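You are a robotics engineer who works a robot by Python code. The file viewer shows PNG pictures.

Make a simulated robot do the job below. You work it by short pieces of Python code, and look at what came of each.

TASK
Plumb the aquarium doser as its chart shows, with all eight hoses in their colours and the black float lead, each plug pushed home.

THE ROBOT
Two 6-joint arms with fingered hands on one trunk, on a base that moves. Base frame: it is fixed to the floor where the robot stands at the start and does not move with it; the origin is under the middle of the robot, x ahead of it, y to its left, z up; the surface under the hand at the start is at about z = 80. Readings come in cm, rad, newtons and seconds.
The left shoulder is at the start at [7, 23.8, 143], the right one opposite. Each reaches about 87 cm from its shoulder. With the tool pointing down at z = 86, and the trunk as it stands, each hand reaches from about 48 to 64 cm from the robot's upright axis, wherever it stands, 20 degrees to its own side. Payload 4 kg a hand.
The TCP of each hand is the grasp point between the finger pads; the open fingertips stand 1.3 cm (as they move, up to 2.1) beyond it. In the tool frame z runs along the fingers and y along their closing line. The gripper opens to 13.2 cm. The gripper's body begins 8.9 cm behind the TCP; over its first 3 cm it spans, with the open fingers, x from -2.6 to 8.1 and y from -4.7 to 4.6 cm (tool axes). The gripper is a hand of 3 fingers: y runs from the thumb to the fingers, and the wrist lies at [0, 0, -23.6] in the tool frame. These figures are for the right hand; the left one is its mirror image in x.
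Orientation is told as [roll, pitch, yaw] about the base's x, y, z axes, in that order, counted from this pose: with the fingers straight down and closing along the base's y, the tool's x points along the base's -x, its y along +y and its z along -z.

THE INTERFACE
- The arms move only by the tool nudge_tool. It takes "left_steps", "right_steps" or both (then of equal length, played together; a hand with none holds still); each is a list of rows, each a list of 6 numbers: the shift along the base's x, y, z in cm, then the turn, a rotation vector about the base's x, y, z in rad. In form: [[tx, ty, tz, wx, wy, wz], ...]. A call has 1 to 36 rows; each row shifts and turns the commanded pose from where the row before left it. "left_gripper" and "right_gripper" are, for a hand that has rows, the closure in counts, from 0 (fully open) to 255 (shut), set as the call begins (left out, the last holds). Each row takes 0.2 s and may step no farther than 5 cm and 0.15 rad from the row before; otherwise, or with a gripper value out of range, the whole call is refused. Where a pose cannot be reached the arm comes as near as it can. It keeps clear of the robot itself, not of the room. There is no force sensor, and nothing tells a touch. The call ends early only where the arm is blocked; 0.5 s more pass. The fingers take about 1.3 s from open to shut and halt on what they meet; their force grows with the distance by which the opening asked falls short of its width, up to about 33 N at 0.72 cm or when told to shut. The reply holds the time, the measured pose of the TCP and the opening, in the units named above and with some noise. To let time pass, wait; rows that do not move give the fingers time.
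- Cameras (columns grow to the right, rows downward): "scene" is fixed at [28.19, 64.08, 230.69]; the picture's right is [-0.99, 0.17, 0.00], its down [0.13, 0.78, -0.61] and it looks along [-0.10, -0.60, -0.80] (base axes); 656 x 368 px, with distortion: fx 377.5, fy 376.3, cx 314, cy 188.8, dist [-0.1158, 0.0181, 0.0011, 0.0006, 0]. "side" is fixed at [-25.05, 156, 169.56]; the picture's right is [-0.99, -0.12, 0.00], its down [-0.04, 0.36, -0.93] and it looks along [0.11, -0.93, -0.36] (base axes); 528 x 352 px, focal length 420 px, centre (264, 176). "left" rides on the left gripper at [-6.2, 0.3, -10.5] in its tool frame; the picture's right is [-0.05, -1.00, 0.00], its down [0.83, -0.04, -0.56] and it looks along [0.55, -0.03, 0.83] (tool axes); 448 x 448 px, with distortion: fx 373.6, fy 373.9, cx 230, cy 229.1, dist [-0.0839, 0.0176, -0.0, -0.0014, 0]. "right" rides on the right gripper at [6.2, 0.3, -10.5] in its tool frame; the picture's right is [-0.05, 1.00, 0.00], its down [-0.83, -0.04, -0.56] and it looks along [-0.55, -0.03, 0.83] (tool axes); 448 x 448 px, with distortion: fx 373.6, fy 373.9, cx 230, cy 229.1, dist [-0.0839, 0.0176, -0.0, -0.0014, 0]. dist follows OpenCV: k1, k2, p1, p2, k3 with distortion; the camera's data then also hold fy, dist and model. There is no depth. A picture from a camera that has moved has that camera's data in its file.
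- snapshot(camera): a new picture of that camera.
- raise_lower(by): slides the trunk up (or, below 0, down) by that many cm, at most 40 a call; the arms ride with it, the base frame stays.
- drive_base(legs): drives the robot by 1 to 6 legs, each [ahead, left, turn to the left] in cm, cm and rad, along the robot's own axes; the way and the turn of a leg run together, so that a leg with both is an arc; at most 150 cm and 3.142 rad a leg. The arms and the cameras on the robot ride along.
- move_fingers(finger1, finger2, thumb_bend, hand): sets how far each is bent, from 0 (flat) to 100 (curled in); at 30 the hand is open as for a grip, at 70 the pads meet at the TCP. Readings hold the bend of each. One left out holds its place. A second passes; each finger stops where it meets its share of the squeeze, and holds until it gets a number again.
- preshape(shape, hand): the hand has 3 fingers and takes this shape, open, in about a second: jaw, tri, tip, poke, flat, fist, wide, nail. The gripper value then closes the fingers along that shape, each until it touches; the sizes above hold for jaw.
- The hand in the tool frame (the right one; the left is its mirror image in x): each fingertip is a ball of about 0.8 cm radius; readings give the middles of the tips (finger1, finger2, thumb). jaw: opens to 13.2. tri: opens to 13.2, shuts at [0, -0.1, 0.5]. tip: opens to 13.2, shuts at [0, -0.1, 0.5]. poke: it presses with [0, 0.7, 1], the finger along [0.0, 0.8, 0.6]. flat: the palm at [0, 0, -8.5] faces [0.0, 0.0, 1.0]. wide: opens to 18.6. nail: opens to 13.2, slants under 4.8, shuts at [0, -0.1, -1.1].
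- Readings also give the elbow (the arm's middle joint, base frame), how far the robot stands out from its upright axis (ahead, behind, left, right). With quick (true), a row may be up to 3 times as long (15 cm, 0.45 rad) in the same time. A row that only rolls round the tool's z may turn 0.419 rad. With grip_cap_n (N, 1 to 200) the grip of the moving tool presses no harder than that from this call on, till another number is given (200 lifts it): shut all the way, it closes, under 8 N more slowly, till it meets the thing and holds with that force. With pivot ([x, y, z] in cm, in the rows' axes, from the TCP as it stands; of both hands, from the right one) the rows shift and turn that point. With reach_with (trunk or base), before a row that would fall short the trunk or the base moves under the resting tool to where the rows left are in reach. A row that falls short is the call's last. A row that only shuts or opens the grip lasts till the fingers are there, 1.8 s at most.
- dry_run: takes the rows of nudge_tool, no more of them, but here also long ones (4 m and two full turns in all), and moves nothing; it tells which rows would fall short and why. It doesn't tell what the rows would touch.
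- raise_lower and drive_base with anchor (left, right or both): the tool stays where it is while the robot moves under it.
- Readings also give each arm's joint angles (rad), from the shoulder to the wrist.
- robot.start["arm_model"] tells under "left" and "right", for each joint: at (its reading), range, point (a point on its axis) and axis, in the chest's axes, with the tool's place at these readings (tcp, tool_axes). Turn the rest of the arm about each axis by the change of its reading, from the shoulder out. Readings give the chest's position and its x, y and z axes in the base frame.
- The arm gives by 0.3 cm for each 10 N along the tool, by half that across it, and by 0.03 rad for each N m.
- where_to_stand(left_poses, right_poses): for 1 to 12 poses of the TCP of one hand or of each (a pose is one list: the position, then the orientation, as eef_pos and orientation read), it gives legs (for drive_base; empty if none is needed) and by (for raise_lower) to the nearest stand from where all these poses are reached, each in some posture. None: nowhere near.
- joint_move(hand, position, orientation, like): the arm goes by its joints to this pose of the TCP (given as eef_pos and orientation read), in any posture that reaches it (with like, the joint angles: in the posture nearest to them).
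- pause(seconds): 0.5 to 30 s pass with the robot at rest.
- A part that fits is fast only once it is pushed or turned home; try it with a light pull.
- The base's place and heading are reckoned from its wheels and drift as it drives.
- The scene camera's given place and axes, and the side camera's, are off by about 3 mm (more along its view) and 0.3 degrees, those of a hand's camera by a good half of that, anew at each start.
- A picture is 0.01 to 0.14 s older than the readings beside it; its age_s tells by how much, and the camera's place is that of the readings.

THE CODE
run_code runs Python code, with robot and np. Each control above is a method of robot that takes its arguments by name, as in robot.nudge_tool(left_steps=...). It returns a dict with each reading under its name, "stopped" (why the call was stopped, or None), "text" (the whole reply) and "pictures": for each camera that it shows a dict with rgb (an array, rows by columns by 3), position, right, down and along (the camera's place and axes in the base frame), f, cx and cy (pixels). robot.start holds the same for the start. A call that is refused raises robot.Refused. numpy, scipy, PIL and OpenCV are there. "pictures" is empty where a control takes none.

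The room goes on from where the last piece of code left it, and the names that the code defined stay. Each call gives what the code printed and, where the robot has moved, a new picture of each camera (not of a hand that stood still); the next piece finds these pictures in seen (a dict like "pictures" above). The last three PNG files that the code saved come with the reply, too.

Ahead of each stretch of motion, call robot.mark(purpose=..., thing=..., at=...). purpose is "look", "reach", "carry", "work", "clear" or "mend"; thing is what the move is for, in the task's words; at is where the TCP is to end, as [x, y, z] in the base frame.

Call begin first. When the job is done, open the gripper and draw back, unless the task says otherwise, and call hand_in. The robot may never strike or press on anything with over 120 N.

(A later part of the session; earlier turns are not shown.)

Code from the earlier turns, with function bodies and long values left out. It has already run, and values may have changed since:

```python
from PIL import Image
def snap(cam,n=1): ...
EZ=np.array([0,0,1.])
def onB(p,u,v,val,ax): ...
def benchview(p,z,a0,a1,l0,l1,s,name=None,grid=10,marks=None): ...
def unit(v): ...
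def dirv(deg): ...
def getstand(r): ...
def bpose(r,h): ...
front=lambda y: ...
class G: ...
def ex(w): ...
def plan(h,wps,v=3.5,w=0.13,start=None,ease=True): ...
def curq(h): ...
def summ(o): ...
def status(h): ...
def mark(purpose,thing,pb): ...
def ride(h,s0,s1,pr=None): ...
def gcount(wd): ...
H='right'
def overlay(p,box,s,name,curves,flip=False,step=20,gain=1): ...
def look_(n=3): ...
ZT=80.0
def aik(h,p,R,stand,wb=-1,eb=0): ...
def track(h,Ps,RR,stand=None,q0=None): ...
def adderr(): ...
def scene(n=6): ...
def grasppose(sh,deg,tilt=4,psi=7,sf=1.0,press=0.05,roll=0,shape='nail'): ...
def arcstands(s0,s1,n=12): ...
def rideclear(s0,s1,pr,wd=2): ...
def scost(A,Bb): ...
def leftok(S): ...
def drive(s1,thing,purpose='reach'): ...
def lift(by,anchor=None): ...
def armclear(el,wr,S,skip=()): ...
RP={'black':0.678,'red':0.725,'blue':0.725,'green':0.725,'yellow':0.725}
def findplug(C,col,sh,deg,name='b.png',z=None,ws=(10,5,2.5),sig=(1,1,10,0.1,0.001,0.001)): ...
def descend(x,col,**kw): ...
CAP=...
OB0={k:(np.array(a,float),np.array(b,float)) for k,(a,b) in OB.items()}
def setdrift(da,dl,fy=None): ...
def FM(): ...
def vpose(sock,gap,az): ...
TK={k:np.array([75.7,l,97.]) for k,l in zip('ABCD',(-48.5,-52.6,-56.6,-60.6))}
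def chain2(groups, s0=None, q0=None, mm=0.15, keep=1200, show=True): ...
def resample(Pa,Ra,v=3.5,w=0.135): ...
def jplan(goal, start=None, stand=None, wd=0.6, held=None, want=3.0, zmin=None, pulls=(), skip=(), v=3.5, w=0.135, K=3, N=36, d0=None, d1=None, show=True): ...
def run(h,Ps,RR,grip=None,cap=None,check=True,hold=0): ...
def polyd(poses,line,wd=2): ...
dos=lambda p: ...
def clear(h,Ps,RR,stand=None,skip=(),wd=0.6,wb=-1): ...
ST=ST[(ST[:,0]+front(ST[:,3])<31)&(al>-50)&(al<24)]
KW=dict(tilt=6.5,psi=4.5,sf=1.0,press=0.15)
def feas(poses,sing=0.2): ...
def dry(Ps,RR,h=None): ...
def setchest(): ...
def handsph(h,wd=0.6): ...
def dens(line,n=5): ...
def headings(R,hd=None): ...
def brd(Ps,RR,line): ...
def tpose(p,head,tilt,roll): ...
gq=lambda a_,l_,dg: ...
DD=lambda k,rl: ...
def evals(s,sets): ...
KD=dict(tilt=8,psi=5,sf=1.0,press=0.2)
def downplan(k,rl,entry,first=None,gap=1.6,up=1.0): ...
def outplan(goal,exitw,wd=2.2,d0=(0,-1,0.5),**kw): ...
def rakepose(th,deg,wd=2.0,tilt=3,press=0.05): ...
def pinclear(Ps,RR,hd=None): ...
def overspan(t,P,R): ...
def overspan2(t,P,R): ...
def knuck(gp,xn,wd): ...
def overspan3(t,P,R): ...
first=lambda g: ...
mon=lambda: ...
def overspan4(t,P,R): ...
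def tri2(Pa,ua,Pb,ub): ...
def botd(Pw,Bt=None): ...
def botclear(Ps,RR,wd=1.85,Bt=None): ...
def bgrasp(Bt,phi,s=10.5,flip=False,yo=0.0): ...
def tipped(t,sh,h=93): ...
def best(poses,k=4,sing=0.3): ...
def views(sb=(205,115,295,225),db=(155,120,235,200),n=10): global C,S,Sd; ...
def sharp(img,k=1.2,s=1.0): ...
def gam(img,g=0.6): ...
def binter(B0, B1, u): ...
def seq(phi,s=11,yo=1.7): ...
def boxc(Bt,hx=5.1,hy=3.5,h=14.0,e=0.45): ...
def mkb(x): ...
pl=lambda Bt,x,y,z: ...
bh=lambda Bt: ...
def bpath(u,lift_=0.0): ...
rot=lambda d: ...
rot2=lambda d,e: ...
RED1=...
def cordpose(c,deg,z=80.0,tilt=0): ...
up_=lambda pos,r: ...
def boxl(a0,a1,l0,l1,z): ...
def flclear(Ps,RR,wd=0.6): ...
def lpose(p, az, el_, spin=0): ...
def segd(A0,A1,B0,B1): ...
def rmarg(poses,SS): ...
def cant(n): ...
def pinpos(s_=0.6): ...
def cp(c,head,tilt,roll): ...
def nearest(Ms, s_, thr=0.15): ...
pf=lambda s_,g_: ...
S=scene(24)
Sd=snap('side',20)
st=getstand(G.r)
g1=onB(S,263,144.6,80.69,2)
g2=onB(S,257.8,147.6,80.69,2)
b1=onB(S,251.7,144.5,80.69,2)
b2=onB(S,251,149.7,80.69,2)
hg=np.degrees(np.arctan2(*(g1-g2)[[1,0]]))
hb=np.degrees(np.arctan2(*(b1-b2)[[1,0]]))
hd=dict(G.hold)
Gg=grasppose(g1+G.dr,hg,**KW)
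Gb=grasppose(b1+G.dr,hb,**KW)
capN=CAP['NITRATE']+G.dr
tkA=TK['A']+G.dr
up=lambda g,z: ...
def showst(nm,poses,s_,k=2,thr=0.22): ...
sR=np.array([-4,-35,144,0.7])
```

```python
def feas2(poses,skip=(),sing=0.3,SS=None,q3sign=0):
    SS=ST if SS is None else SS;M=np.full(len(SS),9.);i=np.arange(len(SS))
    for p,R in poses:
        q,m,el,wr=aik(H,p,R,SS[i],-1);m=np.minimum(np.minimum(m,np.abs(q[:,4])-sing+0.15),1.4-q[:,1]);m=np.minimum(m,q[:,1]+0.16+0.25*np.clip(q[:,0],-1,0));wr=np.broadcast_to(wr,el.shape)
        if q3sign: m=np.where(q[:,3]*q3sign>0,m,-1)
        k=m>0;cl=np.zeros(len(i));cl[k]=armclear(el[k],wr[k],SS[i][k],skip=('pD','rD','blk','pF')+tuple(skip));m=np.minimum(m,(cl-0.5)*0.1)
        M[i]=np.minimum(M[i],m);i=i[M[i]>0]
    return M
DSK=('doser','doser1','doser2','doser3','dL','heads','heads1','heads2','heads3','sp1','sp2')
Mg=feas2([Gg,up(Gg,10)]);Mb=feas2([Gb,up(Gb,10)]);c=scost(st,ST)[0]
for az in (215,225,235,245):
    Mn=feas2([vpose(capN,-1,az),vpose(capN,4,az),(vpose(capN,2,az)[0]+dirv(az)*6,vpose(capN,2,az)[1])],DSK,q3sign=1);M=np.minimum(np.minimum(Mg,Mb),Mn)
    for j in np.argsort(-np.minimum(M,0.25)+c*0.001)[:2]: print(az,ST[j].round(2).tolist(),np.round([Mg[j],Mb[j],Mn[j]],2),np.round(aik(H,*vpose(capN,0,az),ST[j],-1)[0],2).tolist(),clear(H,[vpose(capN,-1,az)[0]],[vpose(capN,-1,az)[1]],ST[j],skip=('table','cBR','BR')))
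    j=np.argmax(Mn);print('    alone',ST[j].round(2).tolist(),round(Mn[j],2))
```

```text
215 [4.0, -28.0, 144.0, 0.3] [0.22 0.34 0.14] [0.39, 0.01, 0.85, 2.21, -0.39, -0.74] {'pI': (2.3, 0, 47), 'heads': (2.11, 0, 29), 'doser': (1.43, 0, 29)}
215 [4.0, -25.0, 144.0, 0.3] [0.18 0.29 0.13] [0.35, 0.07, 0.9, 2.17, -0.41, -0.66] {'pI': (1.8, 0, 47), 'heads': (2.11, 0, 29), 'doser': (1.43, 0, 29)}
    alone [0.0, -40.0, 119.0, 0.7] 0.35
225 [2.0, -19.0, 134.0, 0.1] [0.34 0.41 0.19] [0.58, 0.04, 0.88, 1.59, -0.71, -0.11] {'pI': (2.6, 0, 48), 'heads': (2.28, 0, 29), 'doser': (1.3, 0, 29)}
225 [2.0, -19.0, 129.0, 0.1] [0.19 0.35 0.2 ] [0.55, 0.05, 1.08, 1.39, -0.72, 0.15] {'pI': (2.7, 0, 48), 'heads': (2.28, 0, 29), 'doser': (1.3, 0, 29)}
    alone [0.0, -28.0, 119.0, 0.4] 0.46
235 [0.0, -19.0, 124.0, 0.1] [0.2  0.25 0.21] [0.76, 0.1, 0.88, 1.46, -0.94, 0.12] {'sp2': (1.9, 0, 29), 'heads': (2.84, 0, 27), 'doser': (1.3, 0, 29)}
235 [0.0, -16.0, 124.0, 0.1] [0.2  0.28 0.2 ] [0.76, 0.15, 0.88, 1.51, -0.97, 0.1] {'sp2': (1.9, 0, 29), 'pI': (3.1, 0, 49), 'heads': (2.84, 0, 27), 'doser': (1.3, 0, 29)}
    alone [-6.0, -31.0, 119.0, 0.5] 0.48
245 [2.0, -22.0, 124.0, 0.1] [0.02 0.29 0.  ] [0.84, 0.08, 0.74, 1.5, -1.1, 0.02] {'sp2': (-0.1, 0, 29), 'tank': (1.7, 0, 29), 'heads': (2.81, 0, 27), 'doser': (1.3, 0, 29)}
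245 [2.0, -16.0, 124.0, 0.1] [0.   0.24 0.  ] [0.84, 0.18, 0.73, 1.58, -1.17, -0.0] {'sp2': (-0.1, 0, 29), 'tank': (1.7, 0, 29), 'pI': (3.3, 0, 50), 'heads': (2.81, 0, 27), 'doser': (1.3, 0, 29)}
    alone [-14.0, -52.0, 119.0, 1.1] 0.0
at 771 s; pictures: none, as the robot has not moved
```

```python
SS=np.array([[a,l,z,h] for a in np.arange(-8,8.1,2) for l in np.arange(-46,-12,3) for z in np.arange(122,149,3) for h in np.arange(0.15,0.95,0.1)]);SS=SS[SS[:,0]+front(SS[:,3])<31.5]
Mg=feas2([Gg,up(Gg,12)],SS=SS);Mb=feas2([Gb,up(Gb,12)],SS=SS)
MA2={az:feas2([vpose(tkA,-1,az),vpose(tkA,4,az)],DSK+('tank','pB','pC'),SS=SS) for az in (125,142,155)}
for az in (218,225,232):
    Mn=feas2([vpose(capN,-1,az),vpose(capN,4,az),(vpose(capN,2,az)[0]+dirv(az)*6,vpose(capN,2,az)[1])],DSK,q3sign=1,SS=SS);M=np.minimum(np.minimum(Mg,Mb),Mn)*leftok(SS)
    for j in np.argsort(-M)[:4]: print(az,SS[j].round(2).tolist(),np.round([Mg[j],Mb[j],Mn[j]],2),np.round(aik(H,*vpose(capN,0,az),SS[j],-1)[0],2).tolist(),np.round(aik(H,*Gg,SS[j],-1)[0],2).tolist(),clear(H,[vpose(capN,-1,az)[0]],[vpose(capN,-1,az)[1]],SS[j],skip=('table','cBR','BR','heads')),[round(v[j],2) for v in MA2.values()])
```

```text
218 [-8.0, -28.0, 122.0, 0.25] [0.17 0.13 0.19] [0.81, 0.04, 0.86, 1.18, -0.48, 0.37] [0.14, 0.99, 1.37, 0.89, -1.67, 0.86] {'pI': (2.5, 0, 47), 'doser': (1.33, 0, 29)} [np.float64(-1.0), np.float64(0.1), np.float64(0.26)]
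218 [-6.0, -28.0, 128.0, 0.25] [0.13 0.3  0.14] [0.73, 0.03, 0.82, 1.42, -0.44, 0.1] [0.05, 0.92, 1.33, 0.84, -1.55, 0.84] {'pI': (2.5, 0, 47), 'doser': (1.33, 0, 29)} [np.float64(-1.0), np.float64(0.01), np.float64(0.2)]
218 [-8.0, -25.0, 125.0, 0.25] [0.18 0.24 0.13] [0.78, 0.09, 0.81, 1.38, -0.49, 0.19] [0.16, 0.96, 1.22, 0.85, -1.59, 0.75] {'pI': (2.0, 0, 47), 'doser': (1.33, 0, 29)} [np.float64(-1.0), np.float64(0.08), np.float64(0.3)]
218 [-6.0, -31.0, 125.0, 0.25] [0.13 0.19 0.14] [0.75, -0.02, 0.87, 1.2, -0.42, 0.29] [0.04, 0.95, 1.47, 0.87, -1.63, 0.95] {'pI': (3.0, 0, 47), 'doser': (1.33, 0, 29)} [np.float64(-1.0), np.float64(0.1), np.float64(0.18)]
225 [-2.0, -22.0, 128.0, 0.15] [0.2  0.29 0.21] [0.68, 0.05, 0.9, 1.44, -0.68, 0.09] [0.11, 0.9, 1.27, 0.8, -1.55, 0.7] {'pI': (3.3, 0, 47), 'doser': (1.3, 0, 29)} [np.float64(-0.13), np.float64(0.02), np.float64(0.24)]
225 [-4.0, -19.0, 125.0, 0.15] [0.22 0.23 0.19] [0.75, 0.11, 0.87, 1.45, -0.72, 0.13] [0.24, 0.92, 1.15, 0.79, -1.6, 0.6] {'pI': (2.6, 0, 48), 'doser': (1.3, 0, 29)} [np.float64(-0.08), np.float64(-0.01), np.float64(0.31)]
225 [-2.0, -19.0, 128.0, 0.15] [0.18 0.33 0.2 ] [0.67, 0.11, 0.92, 1.49, -0.71, 0.09] [0.14, 0.92, 1.16, 0.82, -1.52, 0.61] {'pI': (2.7, 0, 48), 'doser': (1.3, 0, 29)} [np.float64(-0.11), np.float64(-0.01), np.float64(0.31)]
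225 [-4.0, -22.0, 125.0, 0.15] [0.2  0.19 0.17] [0.77, 0.06, 0.85, 1.41, -0.69, 0.13] [0.2, 0.9, 1.25, 0.78, -1.63, 0.68] {'pI': (3.3, 0, 47), 'doser': (1.3, 0, 29)} [np.float64(-0.12), np.float64(0.02), np.float64(0.24)]
232 [-2.0, -25.0, 125.0, 0.15] [0.17 0.2  0.15] [0.78, 0.04, 0.83, 1.43, -0.79, 0.09] [0.07, 0.93, 1.43, 0.85, -1.63, 0.81] {'sp2': (2.6, 0, 29), 'doser': (1.3, 0, 29)} [np.float64(-0.07), np.float64(0.05), np.float64(0.17)]
232 [0.0, -28.0, 128.0, 0.15] [0.15 0.25 0.14] [0.71, -0.02, 0.85, 1.42, -0.75, 0.04] [-0.02, 0.88, 1.51, 0.81, -1.59, 0.89] {'sp2': (2.6, 0, 29), 'doser': (1.3, 0, 29)} [np.float64(-0.13), np.float64(-0.05), np.float64(0.08)]
232 [-2.0, -22.0, 125.0, 0.15] [0.12 0.24 0.17] [0.76, 0.09, 0.85, 1.46, -0.83, 0.1] [0.09, 0.97, 1.34, 0.87, -1.59, 0.74] {'sp2': (2.6, 0, 29), 'doser': (1.3, 0, 29)} [np.float64(-0.05), np.float64(0.02), np.float64(0.24)]
232 [-2.0, -16.0, 125.0, 0.15] [0.12 0.29 0.18] [0.75, 0.2, 0.86, 1.56, -0.9, 0.08] [0.17, 1.0, 1.12, 0.88, -1.54, 0.56] {'sp2': (2.6, 0, 29), 'pI': (2.8, 0, 49), 'doser': (1.3, 0, 29)} [np.float64(-0.45), np.float64(-0.04), np.float64(0.33)]
at 771 s; pictures: none, as the robot has not moved
```

```python
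s1=np.array([-2,-22,st[2],0.15])
goal=tpose((38,-10,114),38,12,0)
p0,R0=G.cmd[H];w0=(p0+dirv(213)*3+[0,0,1.2],R0)
P1,R1=plan(H,[w0],v=2.0,ease=False)
P2,R2=jplan(goal,start=w0,wd=2.2,d0=(-0.6,-0.3,0.75),skip=('table',),v=3.2,w=0.135)
Ps=np.vstack([P1,P2]);RR=np.concatenate([R1,R2]);Ps,RR=resample(np.vstack([p0,Ps]),np.concatenate([[R0],RR]),3.2,0.14)
print(summ(track(H,Ps,RR)),dry(Ps,RR),clear(H,Ps,RR,skip=('table',),wd=2.4));print(brd(Ps,RR,RED1+G.dr),polyd(list(zip(Ps,RR)),RED1+G.dr,2.4))
print(rideclear(st,s1,goal,2.4),ride(H,st,s1,goal)[0]);print([np.round(ride('left',st,s_,G.cmd['left'])[0]).tolist() for s_ in arcstands(st,s1,4)])
```

```text
rows 25 minmargin -1.00@24 maxstep 0.18 endq [-0.34  1.57  2.56  1.06 -1.36 -0.11] elbowz 121 {'pP': (3.0, 10, 14), 'pI': (3.3, 0, 8), 'cFL': (3.8, 0, 1)} rot 180 of 177 
   [[40, -9, 100], [39, -10, 102], [40, -10, 103], [40, -10, 105], [40, -9, 106], [39, -7, 107], [37, -6, 108], [35, -3, 110], [38, -10, 114]]
right hand would fall short: row 19, 25, 26, 27, 28 (row 19: joint 3 at its end (1 is at the shoulder); short by 1.2 cm and 0.14 rad; the last pose is in reach with the trunk moved by -35.0 cm; with reach_with the robot looks for a place from which the rows are in reach)
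right fingertips at the last pose, as now bent (base frame): [[33.4, -15.7, 114.9], [35.5, -14.7, 115.4], [36.2, -18.6, 115.2]]
rows 28 minmargin -1.00@24 maxstep 0.19 endq [-0.34  1.57  2.56  1.06 -1.36 -0.11] elbowz 121 False {'pP': (1.7, 0, 0), 'cFL': (2.2, 0, 1), 'pI': (3.2, 1, 8)}
[16.8 18.  18.3 18.5 18.6 18.7 18.6 18.4 18.2 18.  17.9 18.  18.3 18.7 19.3 20.1 21.  22.1 23.3 24.7 26.2 27.8 29.6 31.4 30.5 28.8 27.2 26.6] [ 8.   8.9  9.4  9.8 10.3 10.7 11.1 11.3 11.5 11.8 12.2 12.9 13.5 14.3 15.3 16.4 17.5 17.9 18.3 18.9 19.7 20.6 21.6 22.7 21.4 19.2 17.4 16.6]
({}, 'base front 23.1', 'left hand', array([16.87, 28.14, 66.29])) [ 33.72 -60.12 114.  ]
[[-42.0, 31.0, 66.0], [-28.0, 35.0, 66.0], [-12.0, 36.0, 66.0], [3.0, 34.0, 66.0], [17.0, 28.0, 66.0]]
at 771 s; pictures: scene, side
```

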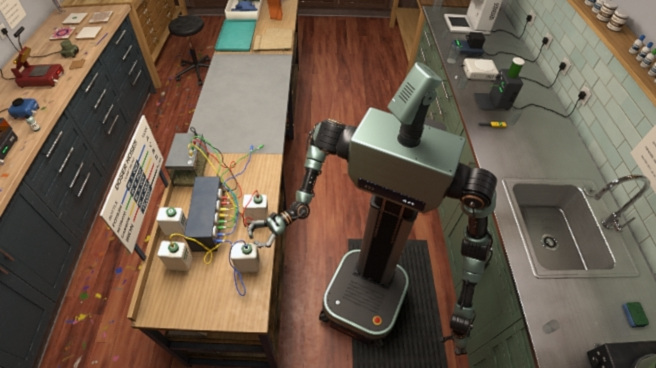

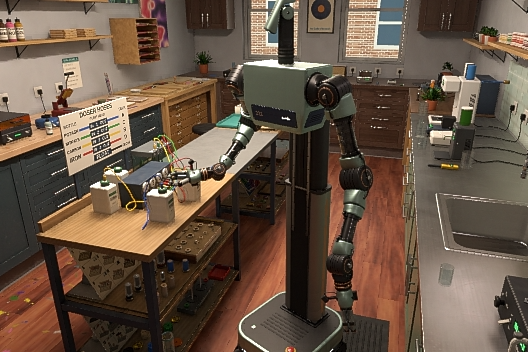

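```python
for p in [(42,-9,110),(45,-10,110),(48,-10,110)]:
  for head in (20,40):
    for tilt in (35,50,65):
      for spin in (0,50,90):
        g=tpose(p,head,tilt,0);g=(g[0],g[1]@ex(np.array([0,0,-np.radians(spin)])))
        q,m,el,wr=aik(H,*g,st,-1);L_=handsph(H,2.4);zmin=(g[0]+L_[:,:3]@g[1].T)[:,2]-L_[:,3]
        if m>0.15 and abs(q[4])>0.4 and q[1]<1.3: print(p,head,tilt,spin,np.round(q,2).tolist(),round(float(m),2),round(zmin.min(),1))
```

```text
at 771 s; pictures: none, as the robot has not moved
```

```python
print(st,curq(H),G.cmd[H][0])
for p in [(42,-9,110),(48,-6,110),(52,-2,110),(46,2,110)]:
  for head,tilt in ((20,80),(20,60),(30,40),(0,70)):
        g=tpose(p,head,tilt,0)
        q,m,el,wr=aik(H,*g,st,-1);print(p,head,tilt,np.round(q,2).tolist(),round(float(m),2),np.round(wr))
```

```text
[-14.01 -14.91 143.54   1.06] [-0.8   0.39  1.8  -1.88 -0.76 -2.32] [42.97 -7.57 98.96]
(42, -9, 110) 20 80 [-0.97, 0.51, 2.33, -1.24, -1.05, 0.21] 0.18 [ 20. -17. 114.]
(42, -9, 110) 20 60 [-1.18, 1.57, 2.55, -0.44, -1.65, 0.7] -1.0 [ 23. -16. 122.]
(42, -9, 110) 30 40 [-0.93, 1.57, 2.59, 0.0, -1.37, 0.42] -1.0 [ 29. -17. 128.]
(42, -9, 110) 0 70 [-0.7, 0.17, 2.4, -1.04, -1.26, -0.25] 0.11 [ 20.  -9. 118.]
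(48, -6, 110) 20 80 [-0.82, 0.73, 2.24, -1.02, -1.13, 0.21] 0.27 [ 26. -14. 114.]
(48, -6, 110) 20 60 [-0.98, 1.57, 2.42, -0.28, -1.48, 0.63] -1.0 [ 29. -13. 122.]
(48, -6, 110) 30 40 [-0.73, 1.57, 2.42, 0.21, -1.2, 0.28] -1.0 [ 35. -14. 128.]
(48, -6, 110) 0 70 [-0.51, 0.42, 2.28, -0.83, -1.4, -0.22] 0.23 [ 26.  -6. 118.]
(52, -2, 110) 20 80 [-0.62, 0.7, 2.14, -0.91, -1.06, 0.09] 0.37 [ 30. -10. 114.]
(52, -2, 110) 20 60 [-0.7, 1.31, 2.29, -0.21, -1.3, 0.28] 0.23 [ 33.  -9. 122.]
(52, -2, 110) 30 40 [-0.59, 1.57, 2.26, 0.37, -1.08, 0.13] -1.0 [ 39. -10. 128.]
(52, -2, 110) 0 70 [-0.32, 0.42, 2.14, -0.77, -1.38, -0.28] 0.37 [ 30.  -2. 118.]
(46, 2, 110) 20 80 [-0.53, 0.26, 2.19, -1.08, -0.89, -0.22] 0.33 [ 24.  -6. 114.]
(46, 2, 110) 20 60 [-0.45, 0.52, 2.35, -0.45, -1.29, -0.47] 0.16 [ 27.  -5. 122.]
(46, 2, 110) 30 40 [-0.56, 1.53, 2.37, 0.36, -1.2, 0.12] 0.14 [ 33.  -6. 128.]
(46, 2, 110) 0 70 [-0.28, -0.0, 2.16, -1.07, -1.22, -0.48] 0.36 [ 24.   2. 118.]
at 771 s; pictures: none, as the robot has not moved
```

```python
p0,R0=G.cmd[H]
g=tpose((40.5,-8.5,110.5),20,85,0);best_=None
for sp in np.arange(-180,180,5):
    R=g[1]@ex(np.array([0,0,np.radians(sp)]));q=aik(H,g[0],R,st,-1)[0]
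    if best_ is None or abs(q[5]+2.35)<best_[0]: best_=(abs(q[5]+2.35),R,q)
goal=(g[0],best_[1]);print(np.round(best_[2],2),np.round(goal[1],2))
w0=(p0+dirv(213)*3+[0,0,1.6],R0)
Ps,RR=plan(H,[w0,goal],v=3.0,w=0.12)
ok=dry(Ps,RR);print(summ(track(H,Ps,RR)),ok,clear(H,Ps,RR,skip=('table',),wd=2.4));print(brd(Ps,RR,RED1+G.dr),polyd(list(zip(Ps,RR)),RED1+G.dr,2.4))
print(rideclear(st,s1,goal,2.4),ride(H,st,s1,goal)[0],polyd([ride(H,st,s_,goal) for s_ in arcstands(st,s1,16)],RED1+G.dr,2.4))
```

```text
[-0.95  0.33  2.29 -1.47 -0.94 -2.36] [[ 0.24  0.26  0.94]
 [-0.44 -0.83  0.34]
 [ 0.86 -0.5  -0.09]]
rows 8 minmargin 0.20@6 maxstep 0.09 endq [-0.95  0.33  2.29 -1.47 -0.94 -2.36] elbowz 122 True {'pP': (1.7, 0, 0), 'cFL': (2.3, 0, 1), 'pI': (3.1, 1, 8)}
[16.8 17.9 18.2 18.6 19.2 20.  21.  21.5] [ 8.   8.7  9.1  9.6 10.4 11.4 12.5 13.1]
({'pI': (1.8, 4, 7)}, 'base front 23.1', 'left hand', array([16.87, 28.14, 66.29])) [ 36.44 -61.18 110.5 ] [13.1 10.8  8.4  6.2  4.5  3.3  3.7  4.9  6.5  8.8 10.9 12.7 14.7 17.1 19.7 22.5 25.3]
at 771 s; pictures: scene, side
```

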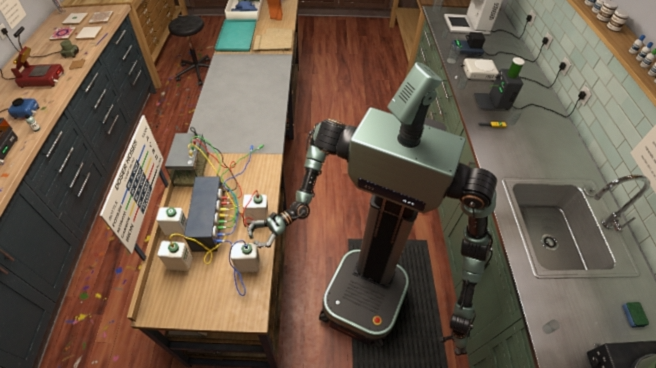

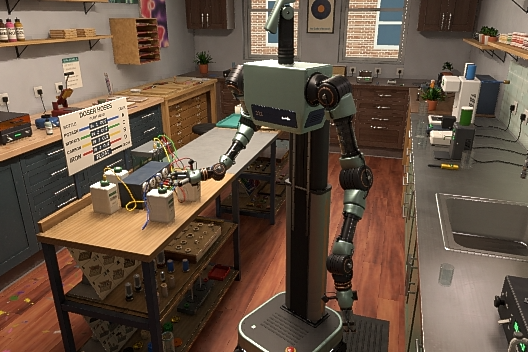

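```python
goal=(goal[0]+[-0.5,0,1.0],goal[1]@ex(np.array([0,0,np.radians(12)])));q=aik(H,*goal,st,-1)[0]
if q[5]>-2.4: goal=(goal[0],goal[1]@ex(np.array([0,0,np.radians(-24)])))
Ps,RR=plan(H,[w0,goal],v=3.0,w=0.12);ok=dry(Ps,RR);print(summ(track(H,Ps,RR)),ok)
dmin=polyd([ride(H,st,s_,goal) for s_ in arcstands(st,s1,24)],RED1+G.dr,2.4).min();print(dmin)
if ok and dmin>4:
    run(H,Ps,RR,grip=gcount(2.4));status(H)
    mark('reach','green hose plug for NITRATE',Gg[0])
    drive(s1,'green hose plug for NITRATE',None);print(setchest());st=getstand(G.r)
    views((170,115,300,240),(135,128,230,205))
```

```text
rows 6 minmargin 0.18@5 maxstep 0.14 endq [-0.97  0.32  2.33 -1.47 -0.94 -2.6 ] elbowz 122 True
4.9
t=773.0 right [ 40.09  -8.62 111.43] err [ 0.09 -0.12 -0.07] [-0.008, 0.002, 0.006] w 2.28 q [-0.98  0.35  2.33 -1.45 -0.95 -2.6 ] tips [[1.2, 2.0, -1.1], [-1.13, 1.95, -1.08], [0.04, -2.11, -1.1]]
stand [ -1.96 -21.89 143.39   0.15] t 776.3 hand [ 35.95 -60.34 111.55]
[  2.15   0.1  143.46]
at 776 s; pictures: scene, right, left, side, a.png, b.png
```

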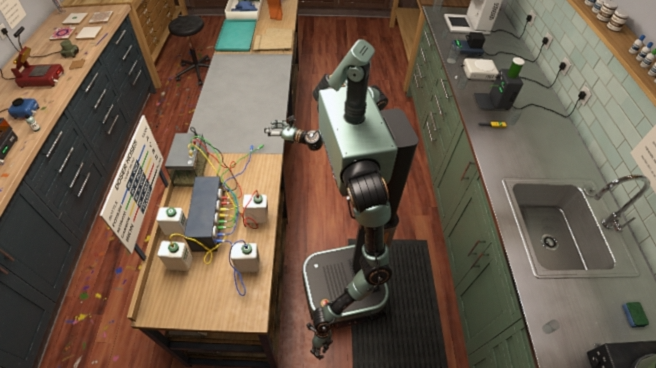

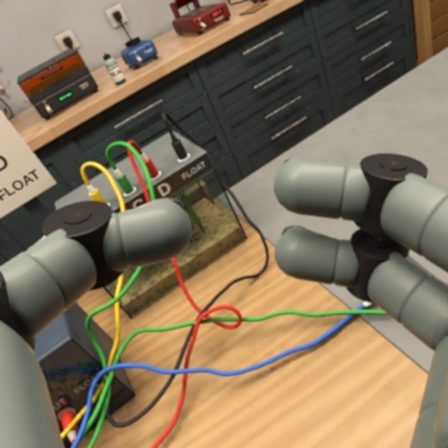

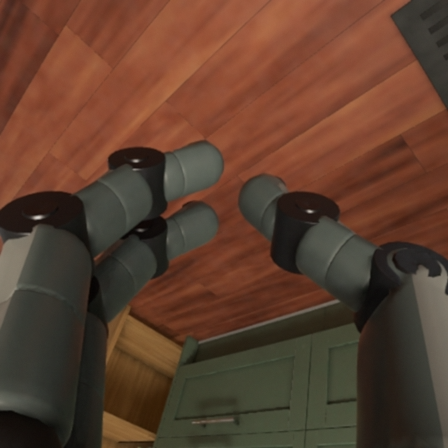

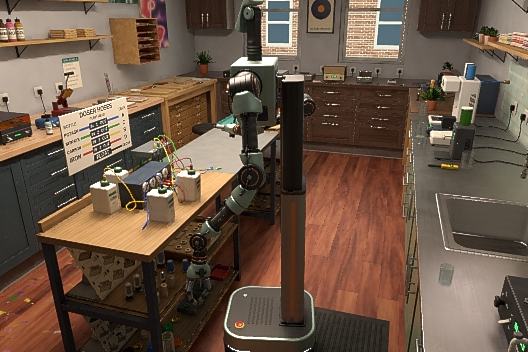

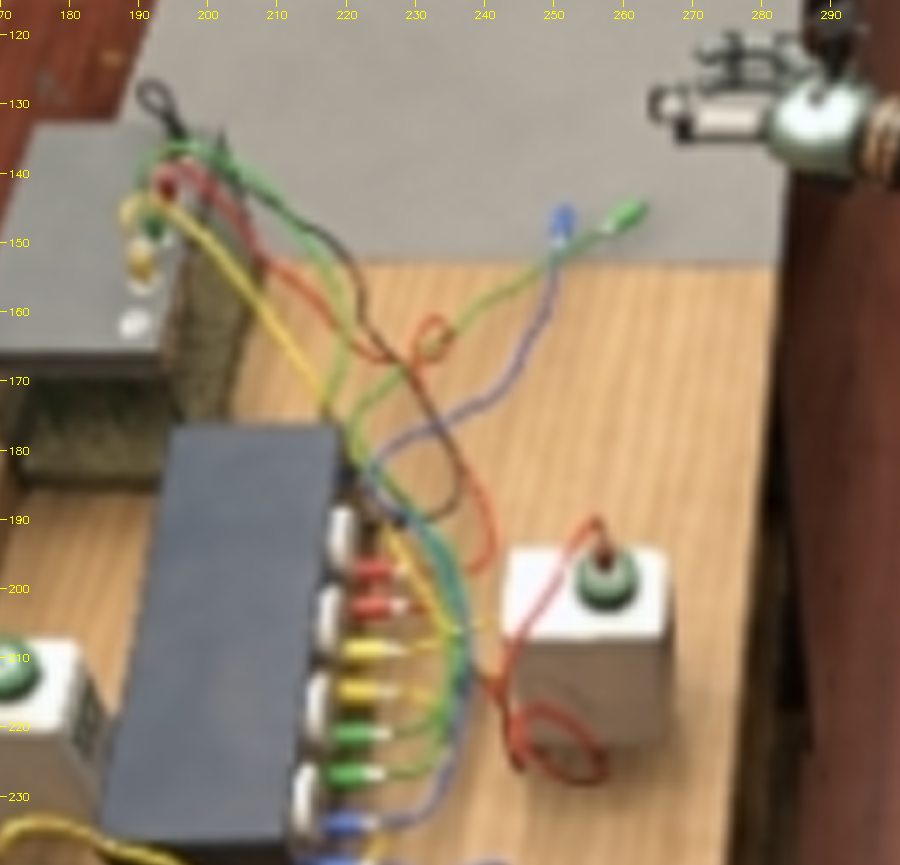

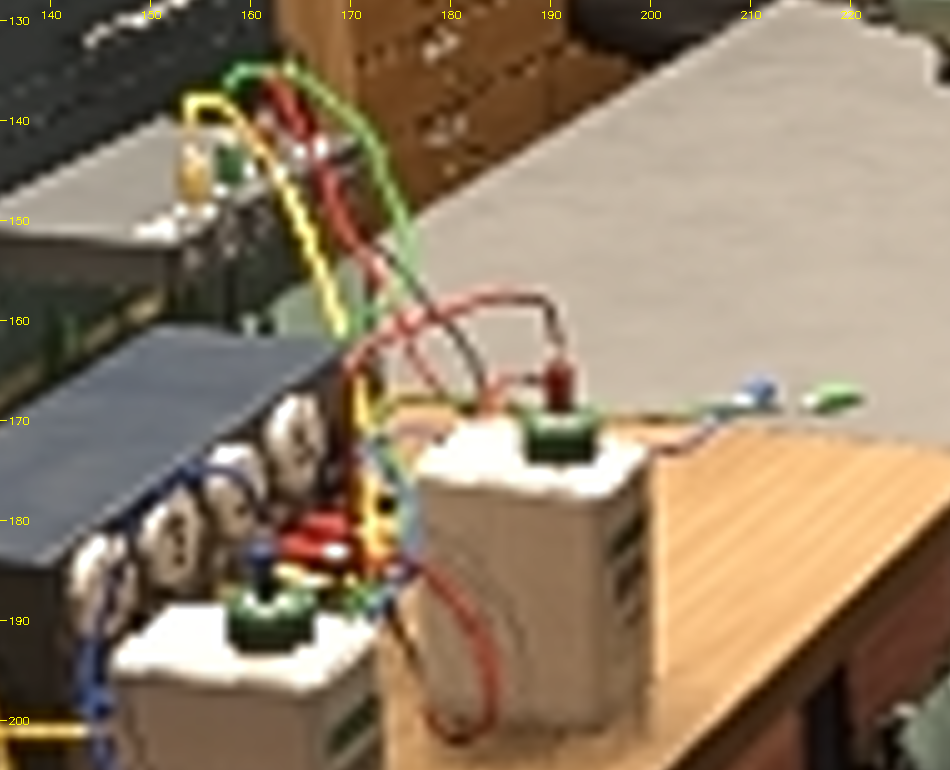

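```python
C=look_(24);Cv=C
overlay(C,np.array([150,270,290,400]),7,'a.png',[],step=10,gain=1.15)
overlay(C,np.array([40,280,190,448]),6,'b.png',[],step=10,gain=1.3)
overlay(C,np.array([300,270,400,350]),8,'c.png',[],step=10,gain=1.15);pass
```

```text
at 776 s; pictures: a.png, b.png, c.png
```

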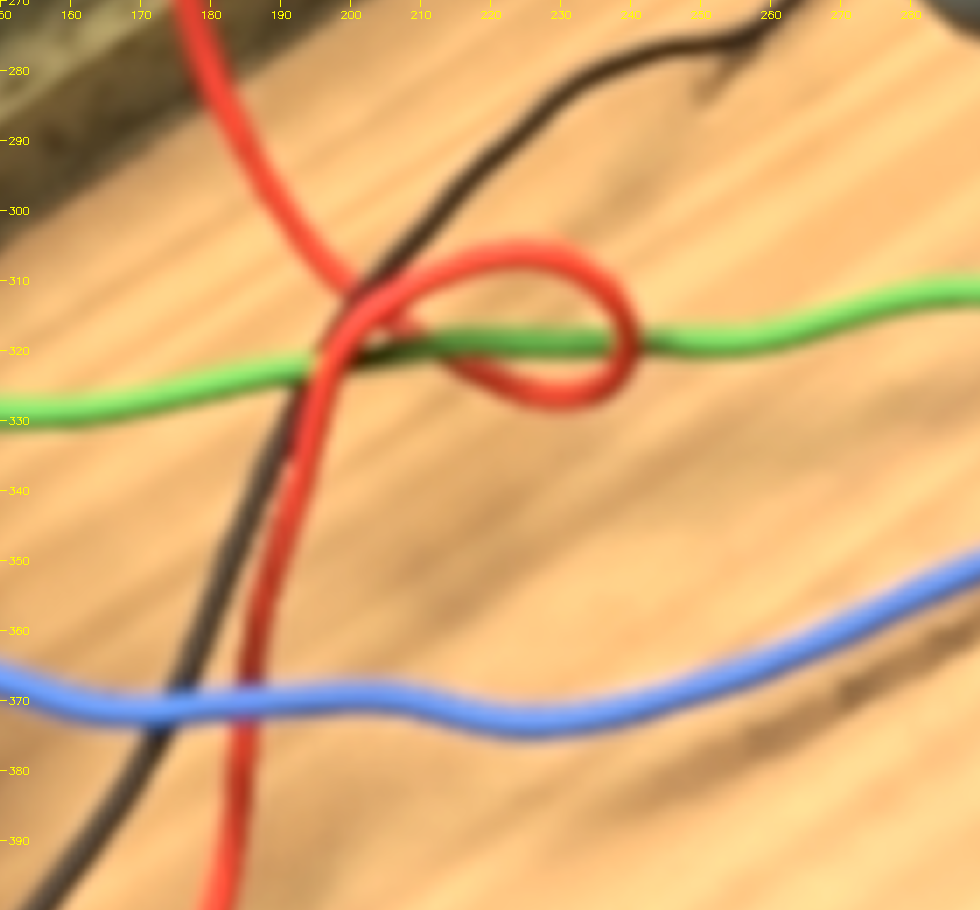

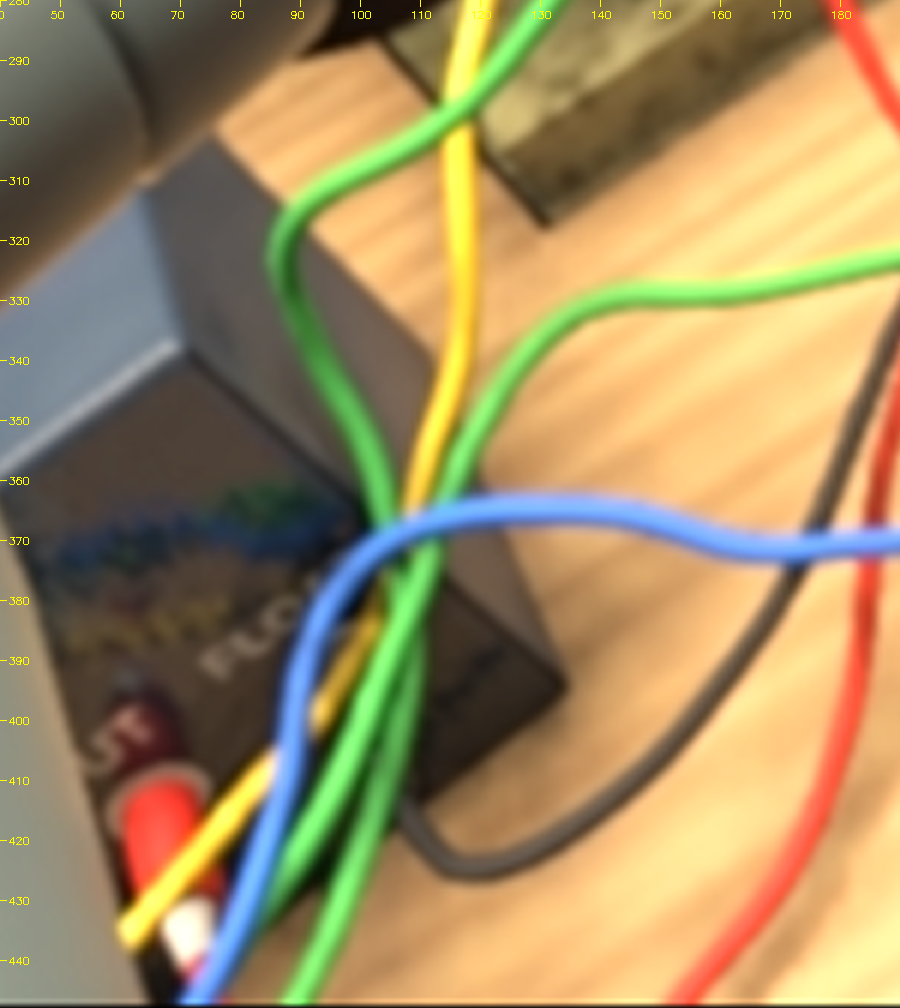

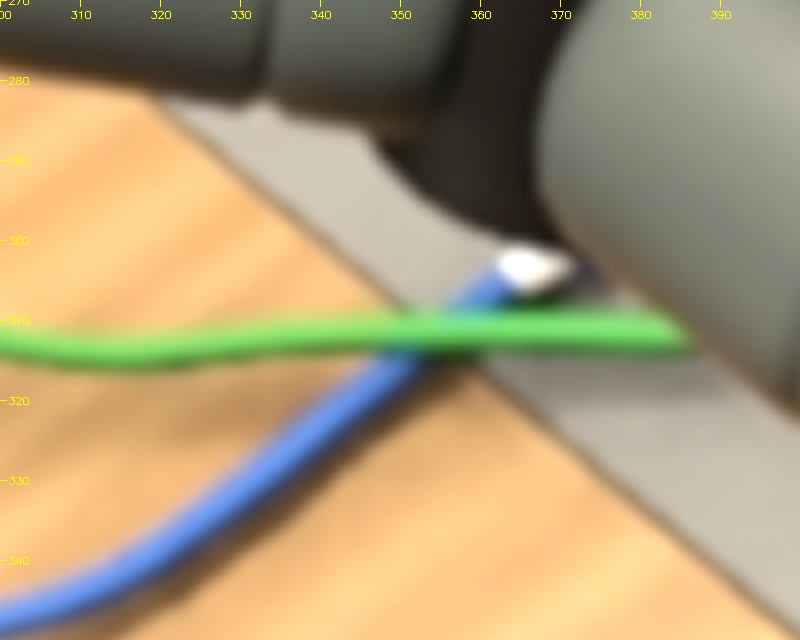

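```python
print('tank corner hand',onB(C,131.5,317.5,80,2),'scene',onB(S,202.7,184.5,80,2))
print('doser corner hand',onB(C,134.5,394,80,2),'model',dos([58.2,-43.2,80]))
print('blue cone hand',onB(C,366,303,80.7,2),'scene',onB(S,251,149.8,80.7,2))
print('tank FR hand',onB(C,246,238,80,2))
print('float plug hand',onB(C,183,157,97,2),TK)
```

```text
tank corner hand [ 72.98 -50.8   80.  ] scene [ 73.06 -47.57  80.  ]
doser corner hand [ 60.43 -46.44  80.  ] model [ 61.51 -43.56  80.  ]
blue cone hand [ 48.09 -74.66  80.7 ] scene [ 50.79 -71.11  80.7 ]
tank FR hand [ 71.53 -72.72  80.  ]
float plug hand [ 73.67 -70.1   97.  ] {'A': array([ 75.7, -48.5,  97. ]), 'B': array([ 75.7, -52.6,  97. ]), 'C': array([ 75.7, -56.6,  97. ]), 'D': array([ 75.7, -60.6,  97. ]), 'F': array([ 75.7, -65.3,  97. ])}
at 776 s; pictures: none, as the robot has not moved
```

```python
setdrift(-1.2,-3.3)
lift(128-st[2]);print(setchest());st=getstand(G.r)
gsh=g1+[-2.0,-3.4,0];Gg=grasppose(gsh,hg-2,**KD);goal=(Gg[0]-dirv(hg)*0.5+[0,0,5],Gg[1])
Ps,RR=jplan(goal,wd=2.4,d1=(0,0,-1),v=3.2,w=0.14,skip=('blk','sp1','rD'))
print(summ(track(H,Ps,RR)),len(Ps),dry(Ps,RR),clear(H,Ps,RR,wd=2.4))
```

```text
t=778.8 right [ 35.92 -60.27  96.2 ] err [-0.03  0.07  0.04] [-0.002, 0.001, 0.0] w 2.28 q [-1.    0.4   2.34 -1.43 -0.99 -2.55] tips [[1.2, 2.0, -1.1], [-1.13, 1.95, -1.08], [0.04, -2.11, -1.1]]
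[ -1.96 -21.9  128.12   0.15]
[  1.79   0.21 128.19]
rows 32 minmargin 0.10@20 maxstep 0.14 endq [-0.12  1.16  1.44  1.09 -1.49  0.85] elbowz 98 {'table': (3.3, 15, 8)} rot 243 of 125 
   [[36, -61, 96], [38, -65, 94], [39, -68, 92], [41, -71, 90], [43, -74, 88], [44, -76, 86], [45, -77, 86], [45, -77, 85]]
rows 32 minmargin 0.10@20 maxstep 0.14 endq [-0.12  1.16  1.44  1.09 -1.49  0.85] elbowz 98 32 True {'blk': (2.4, 21, 8), 'sp1': (2.9, 18, 26), 'table': (3.3, 15, 8)}
at 779 s; pictures: scene, right, left, side
```

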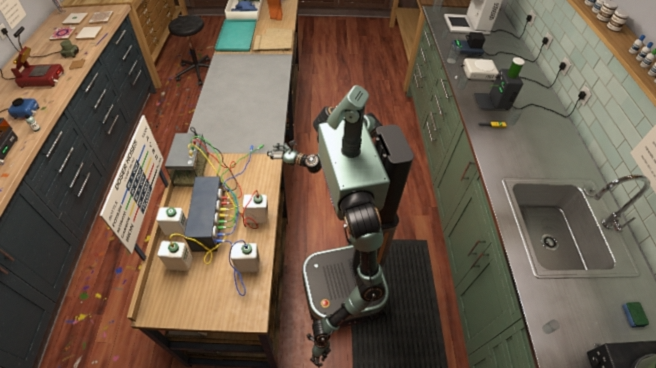

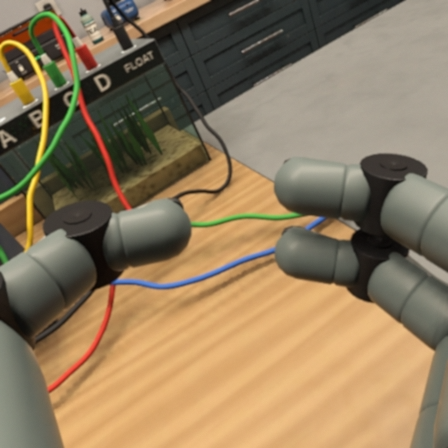

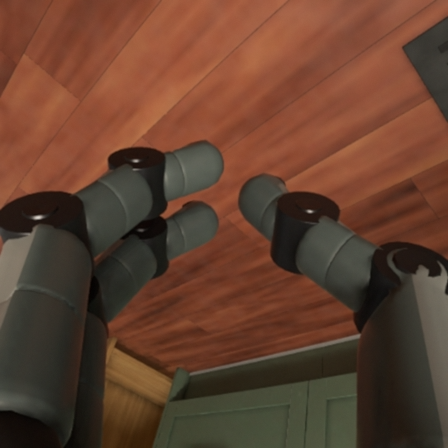

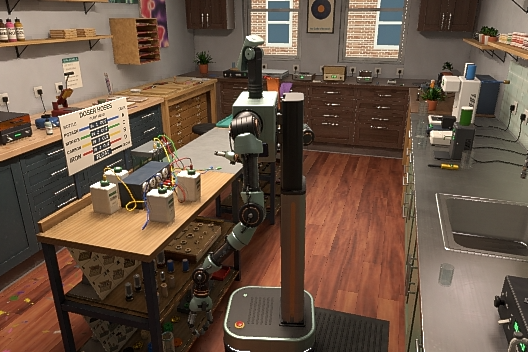

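```python
u=np.arange(1,len(Ps)+1)/len(Ps);P2=Ps+np.outer(np.sin(np.pi*u)**2*1.5,EZ)
o=track(H,P2,RR);print(summ(o))
if min(a[1] for a in o)>0.05 and dry(P2,RR): Ps=P2
run(H,Ps,RR);status(H);G.errs=[];adderr()
C=look_(6);overlay(C,np.array([0,0,448,448]),2,'a.png',[]);pass
```

```text
rows 32 minmargin 0.07@20 maxstep 0.14 endq [-0.12  1.16  1.44  1.09 -1.49  0.85] elbowz 98
t=785.5 right [ 44.45 -76.99  84.71] err [-0.06 -0.12 -0.13] [0.001, 0.011, 0.004] w 2.28 q [-0.13  1.17  1.44  1.1  -1.5   0.85] tips [[1.2, 2.0, -1.1], [-1.13, 1.95, -1.08], [0.04, -2.11, -1.1]]
at 786 s; pictures: scene, right, side, a.png
```

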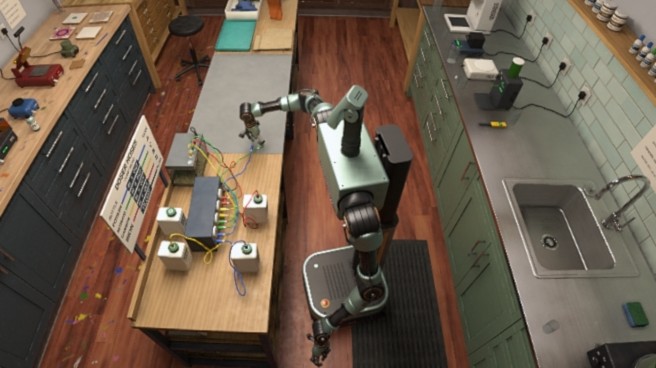

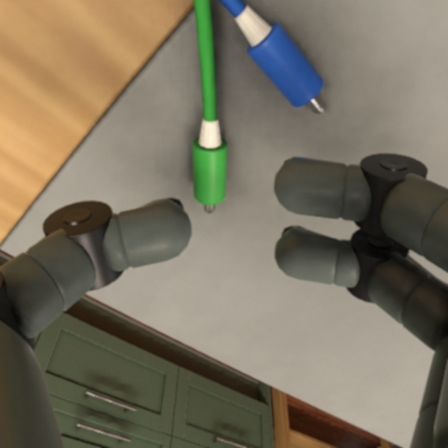

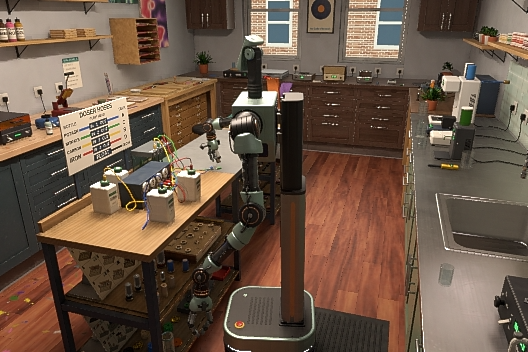

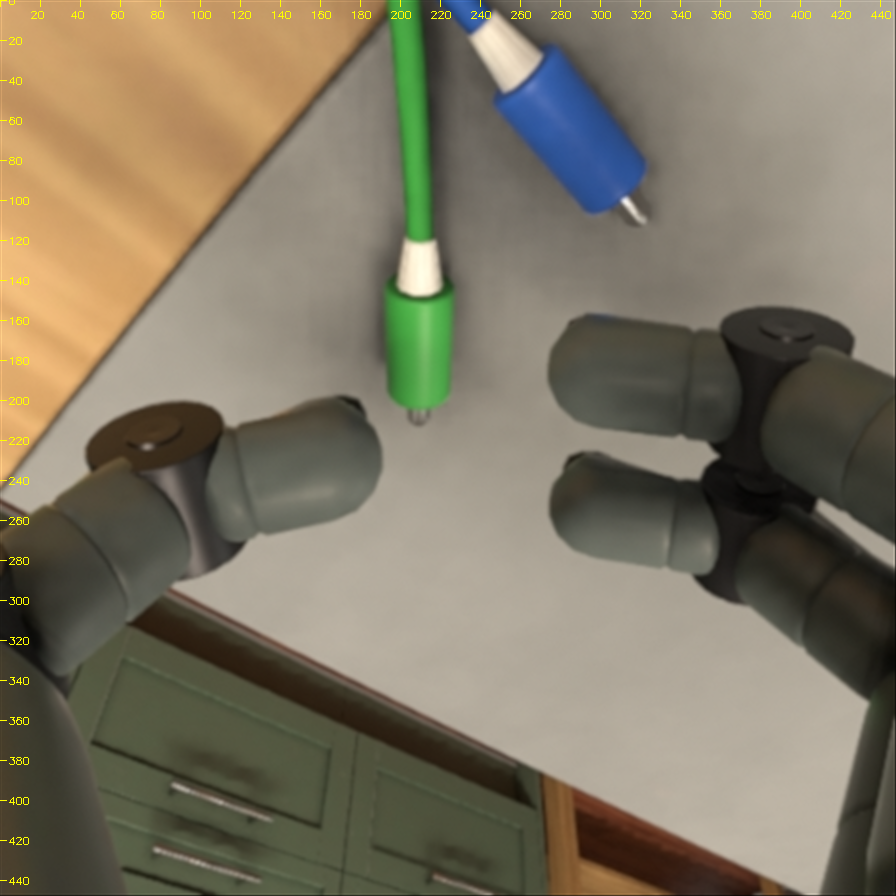

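```python
sh=onB(C,209.5,195,80.69,2);rr=onB(C,209.5,143,80.69,2);xg=findplug(C,'green',sh,np.degrees(np.arctan2(*(sh-rr)[[1,0]])),name='a.png')
fs=onB(C,308,92,80.69,2);fr=onB(C,262,37,80.69,2);xb=findplug(C,'blue',fs,np.degrees(np.arctan2(*(fs-fr)[[1,0]])),name='b.png')
print(RP,ZT)
gp=grasppose([xg[0],xg[1],80.69],xg[2],**KD);print(gp[0],knuck(gp,xb,2.4),knuck(gp,xb,2.0),np.round(aik(H,*gp,st,-1)[0],2))
pin=np.array([xb[0],xb[1],80.69])+dirv(xb[2])*1.0;L_=handsph(H,2.3);print((np.linalg.norm(gp[0]+G.off+L_[:,:3]@gp[1].T-pin,axis=1)-L_[:,3]-0.25).min())
```

```text
plug [  41.94  -77.79 -141.47    0.7     2.64   80.69] rms 0.21 38
plug [ 47.99 -77.58 -95.98   0.7    2.64  80.69] rms 0.22 38
{'black': 0.678, 'red': 0.69, 'blue': 0.69, 'green': 0.69, 'yellow': 0.69} 80.0
[ 43.53 -76.4   79.96] (np.float64(-0.14), array([ 1.2 ,  4.15, -1.9 ,  0.95])) (np.float64(-0.16), array([ 1.2 ,  3.95, -1.9 ,  0.95])) [-0.11  1.04  1.38  0.97 -1.45  0.81]
-0.17975655417502456
at 786 s; pictures: a.png, b.png
```

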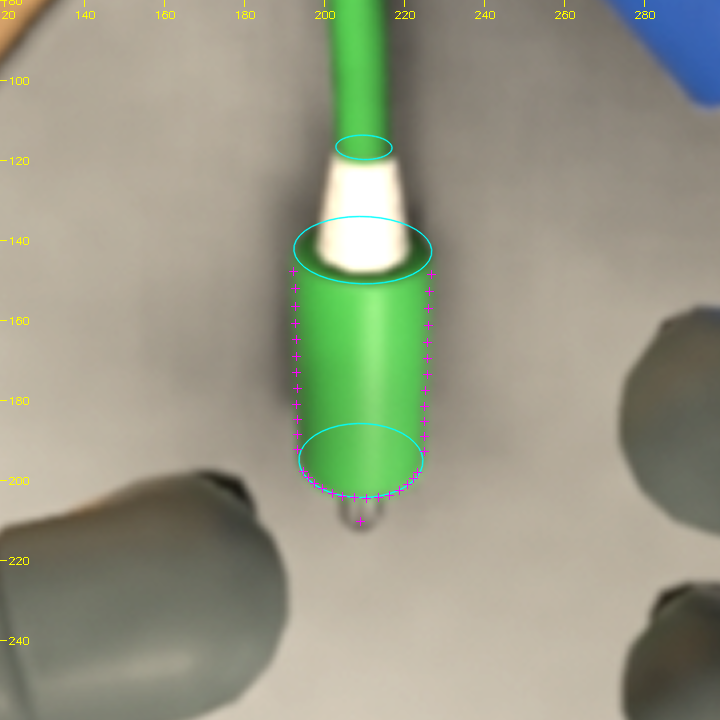

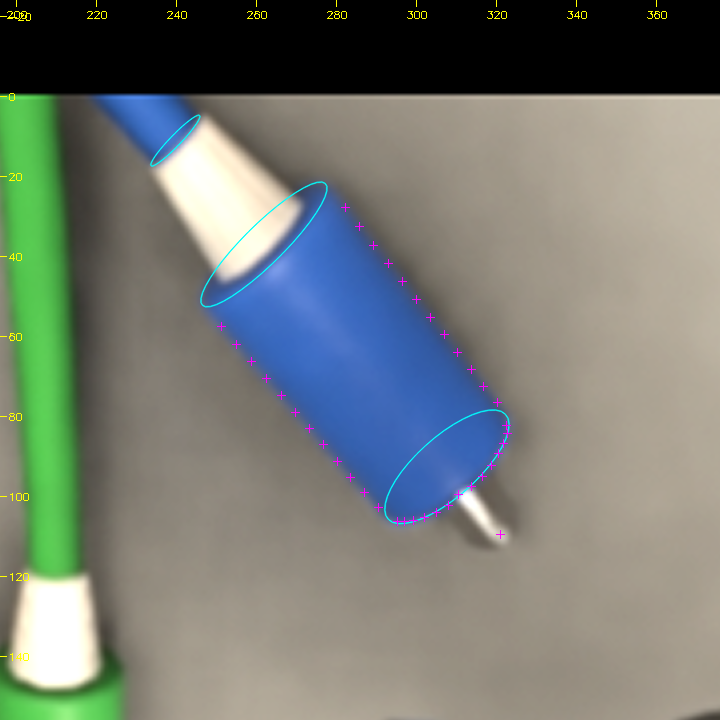

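```python
KX=dict(KD,psi=-0.5,sf=0.95)
gp=grasppose([xg[0],xg[1],80.69],xg[2],**KX);print(knuck(gp,xb,2.3),(np.linalg.norm(gp[0]+G.off+L_[:,:3]@gp[1].T-pin,axis=1)-L_[:,3]-0.25).min())
G.off[2]=-0.05
descend(xg,'green',**KX);print('z',bpose(G.r,H)[0][2],'target',G.gp[0][2]+G.off[2])
Image.fromarray(G.imd).save('a.png');overlay(G.Cd,np.array([0,0,448,448]),2,'b.png',[]);pass
```

```text
(np.float64(0.13), array([ 1.2 ,  4.1 , -1.9 ,  0.95])) -0.05954176520018972
t=786.9 right [ 43.64 -76.45  79.92] err [ 0.07 -0.1   0.03] [0.005, 0.007, 0.004] w 2.34 q [-0.1   1.04  1.36  0.98 -1.47  0.89] tips [[1.22, 1.81, -1.11], [-1.13, 1.95, -1.08], [0.04, -2.11, -1.1]]
plug [  41.74  -77.82 -140.27    0.71    2.64   80.69] rms 0.47 38
z 79.92 target 79.83733137699096
at 787 s; pictures: scene, right, side, a.png, b.png
```

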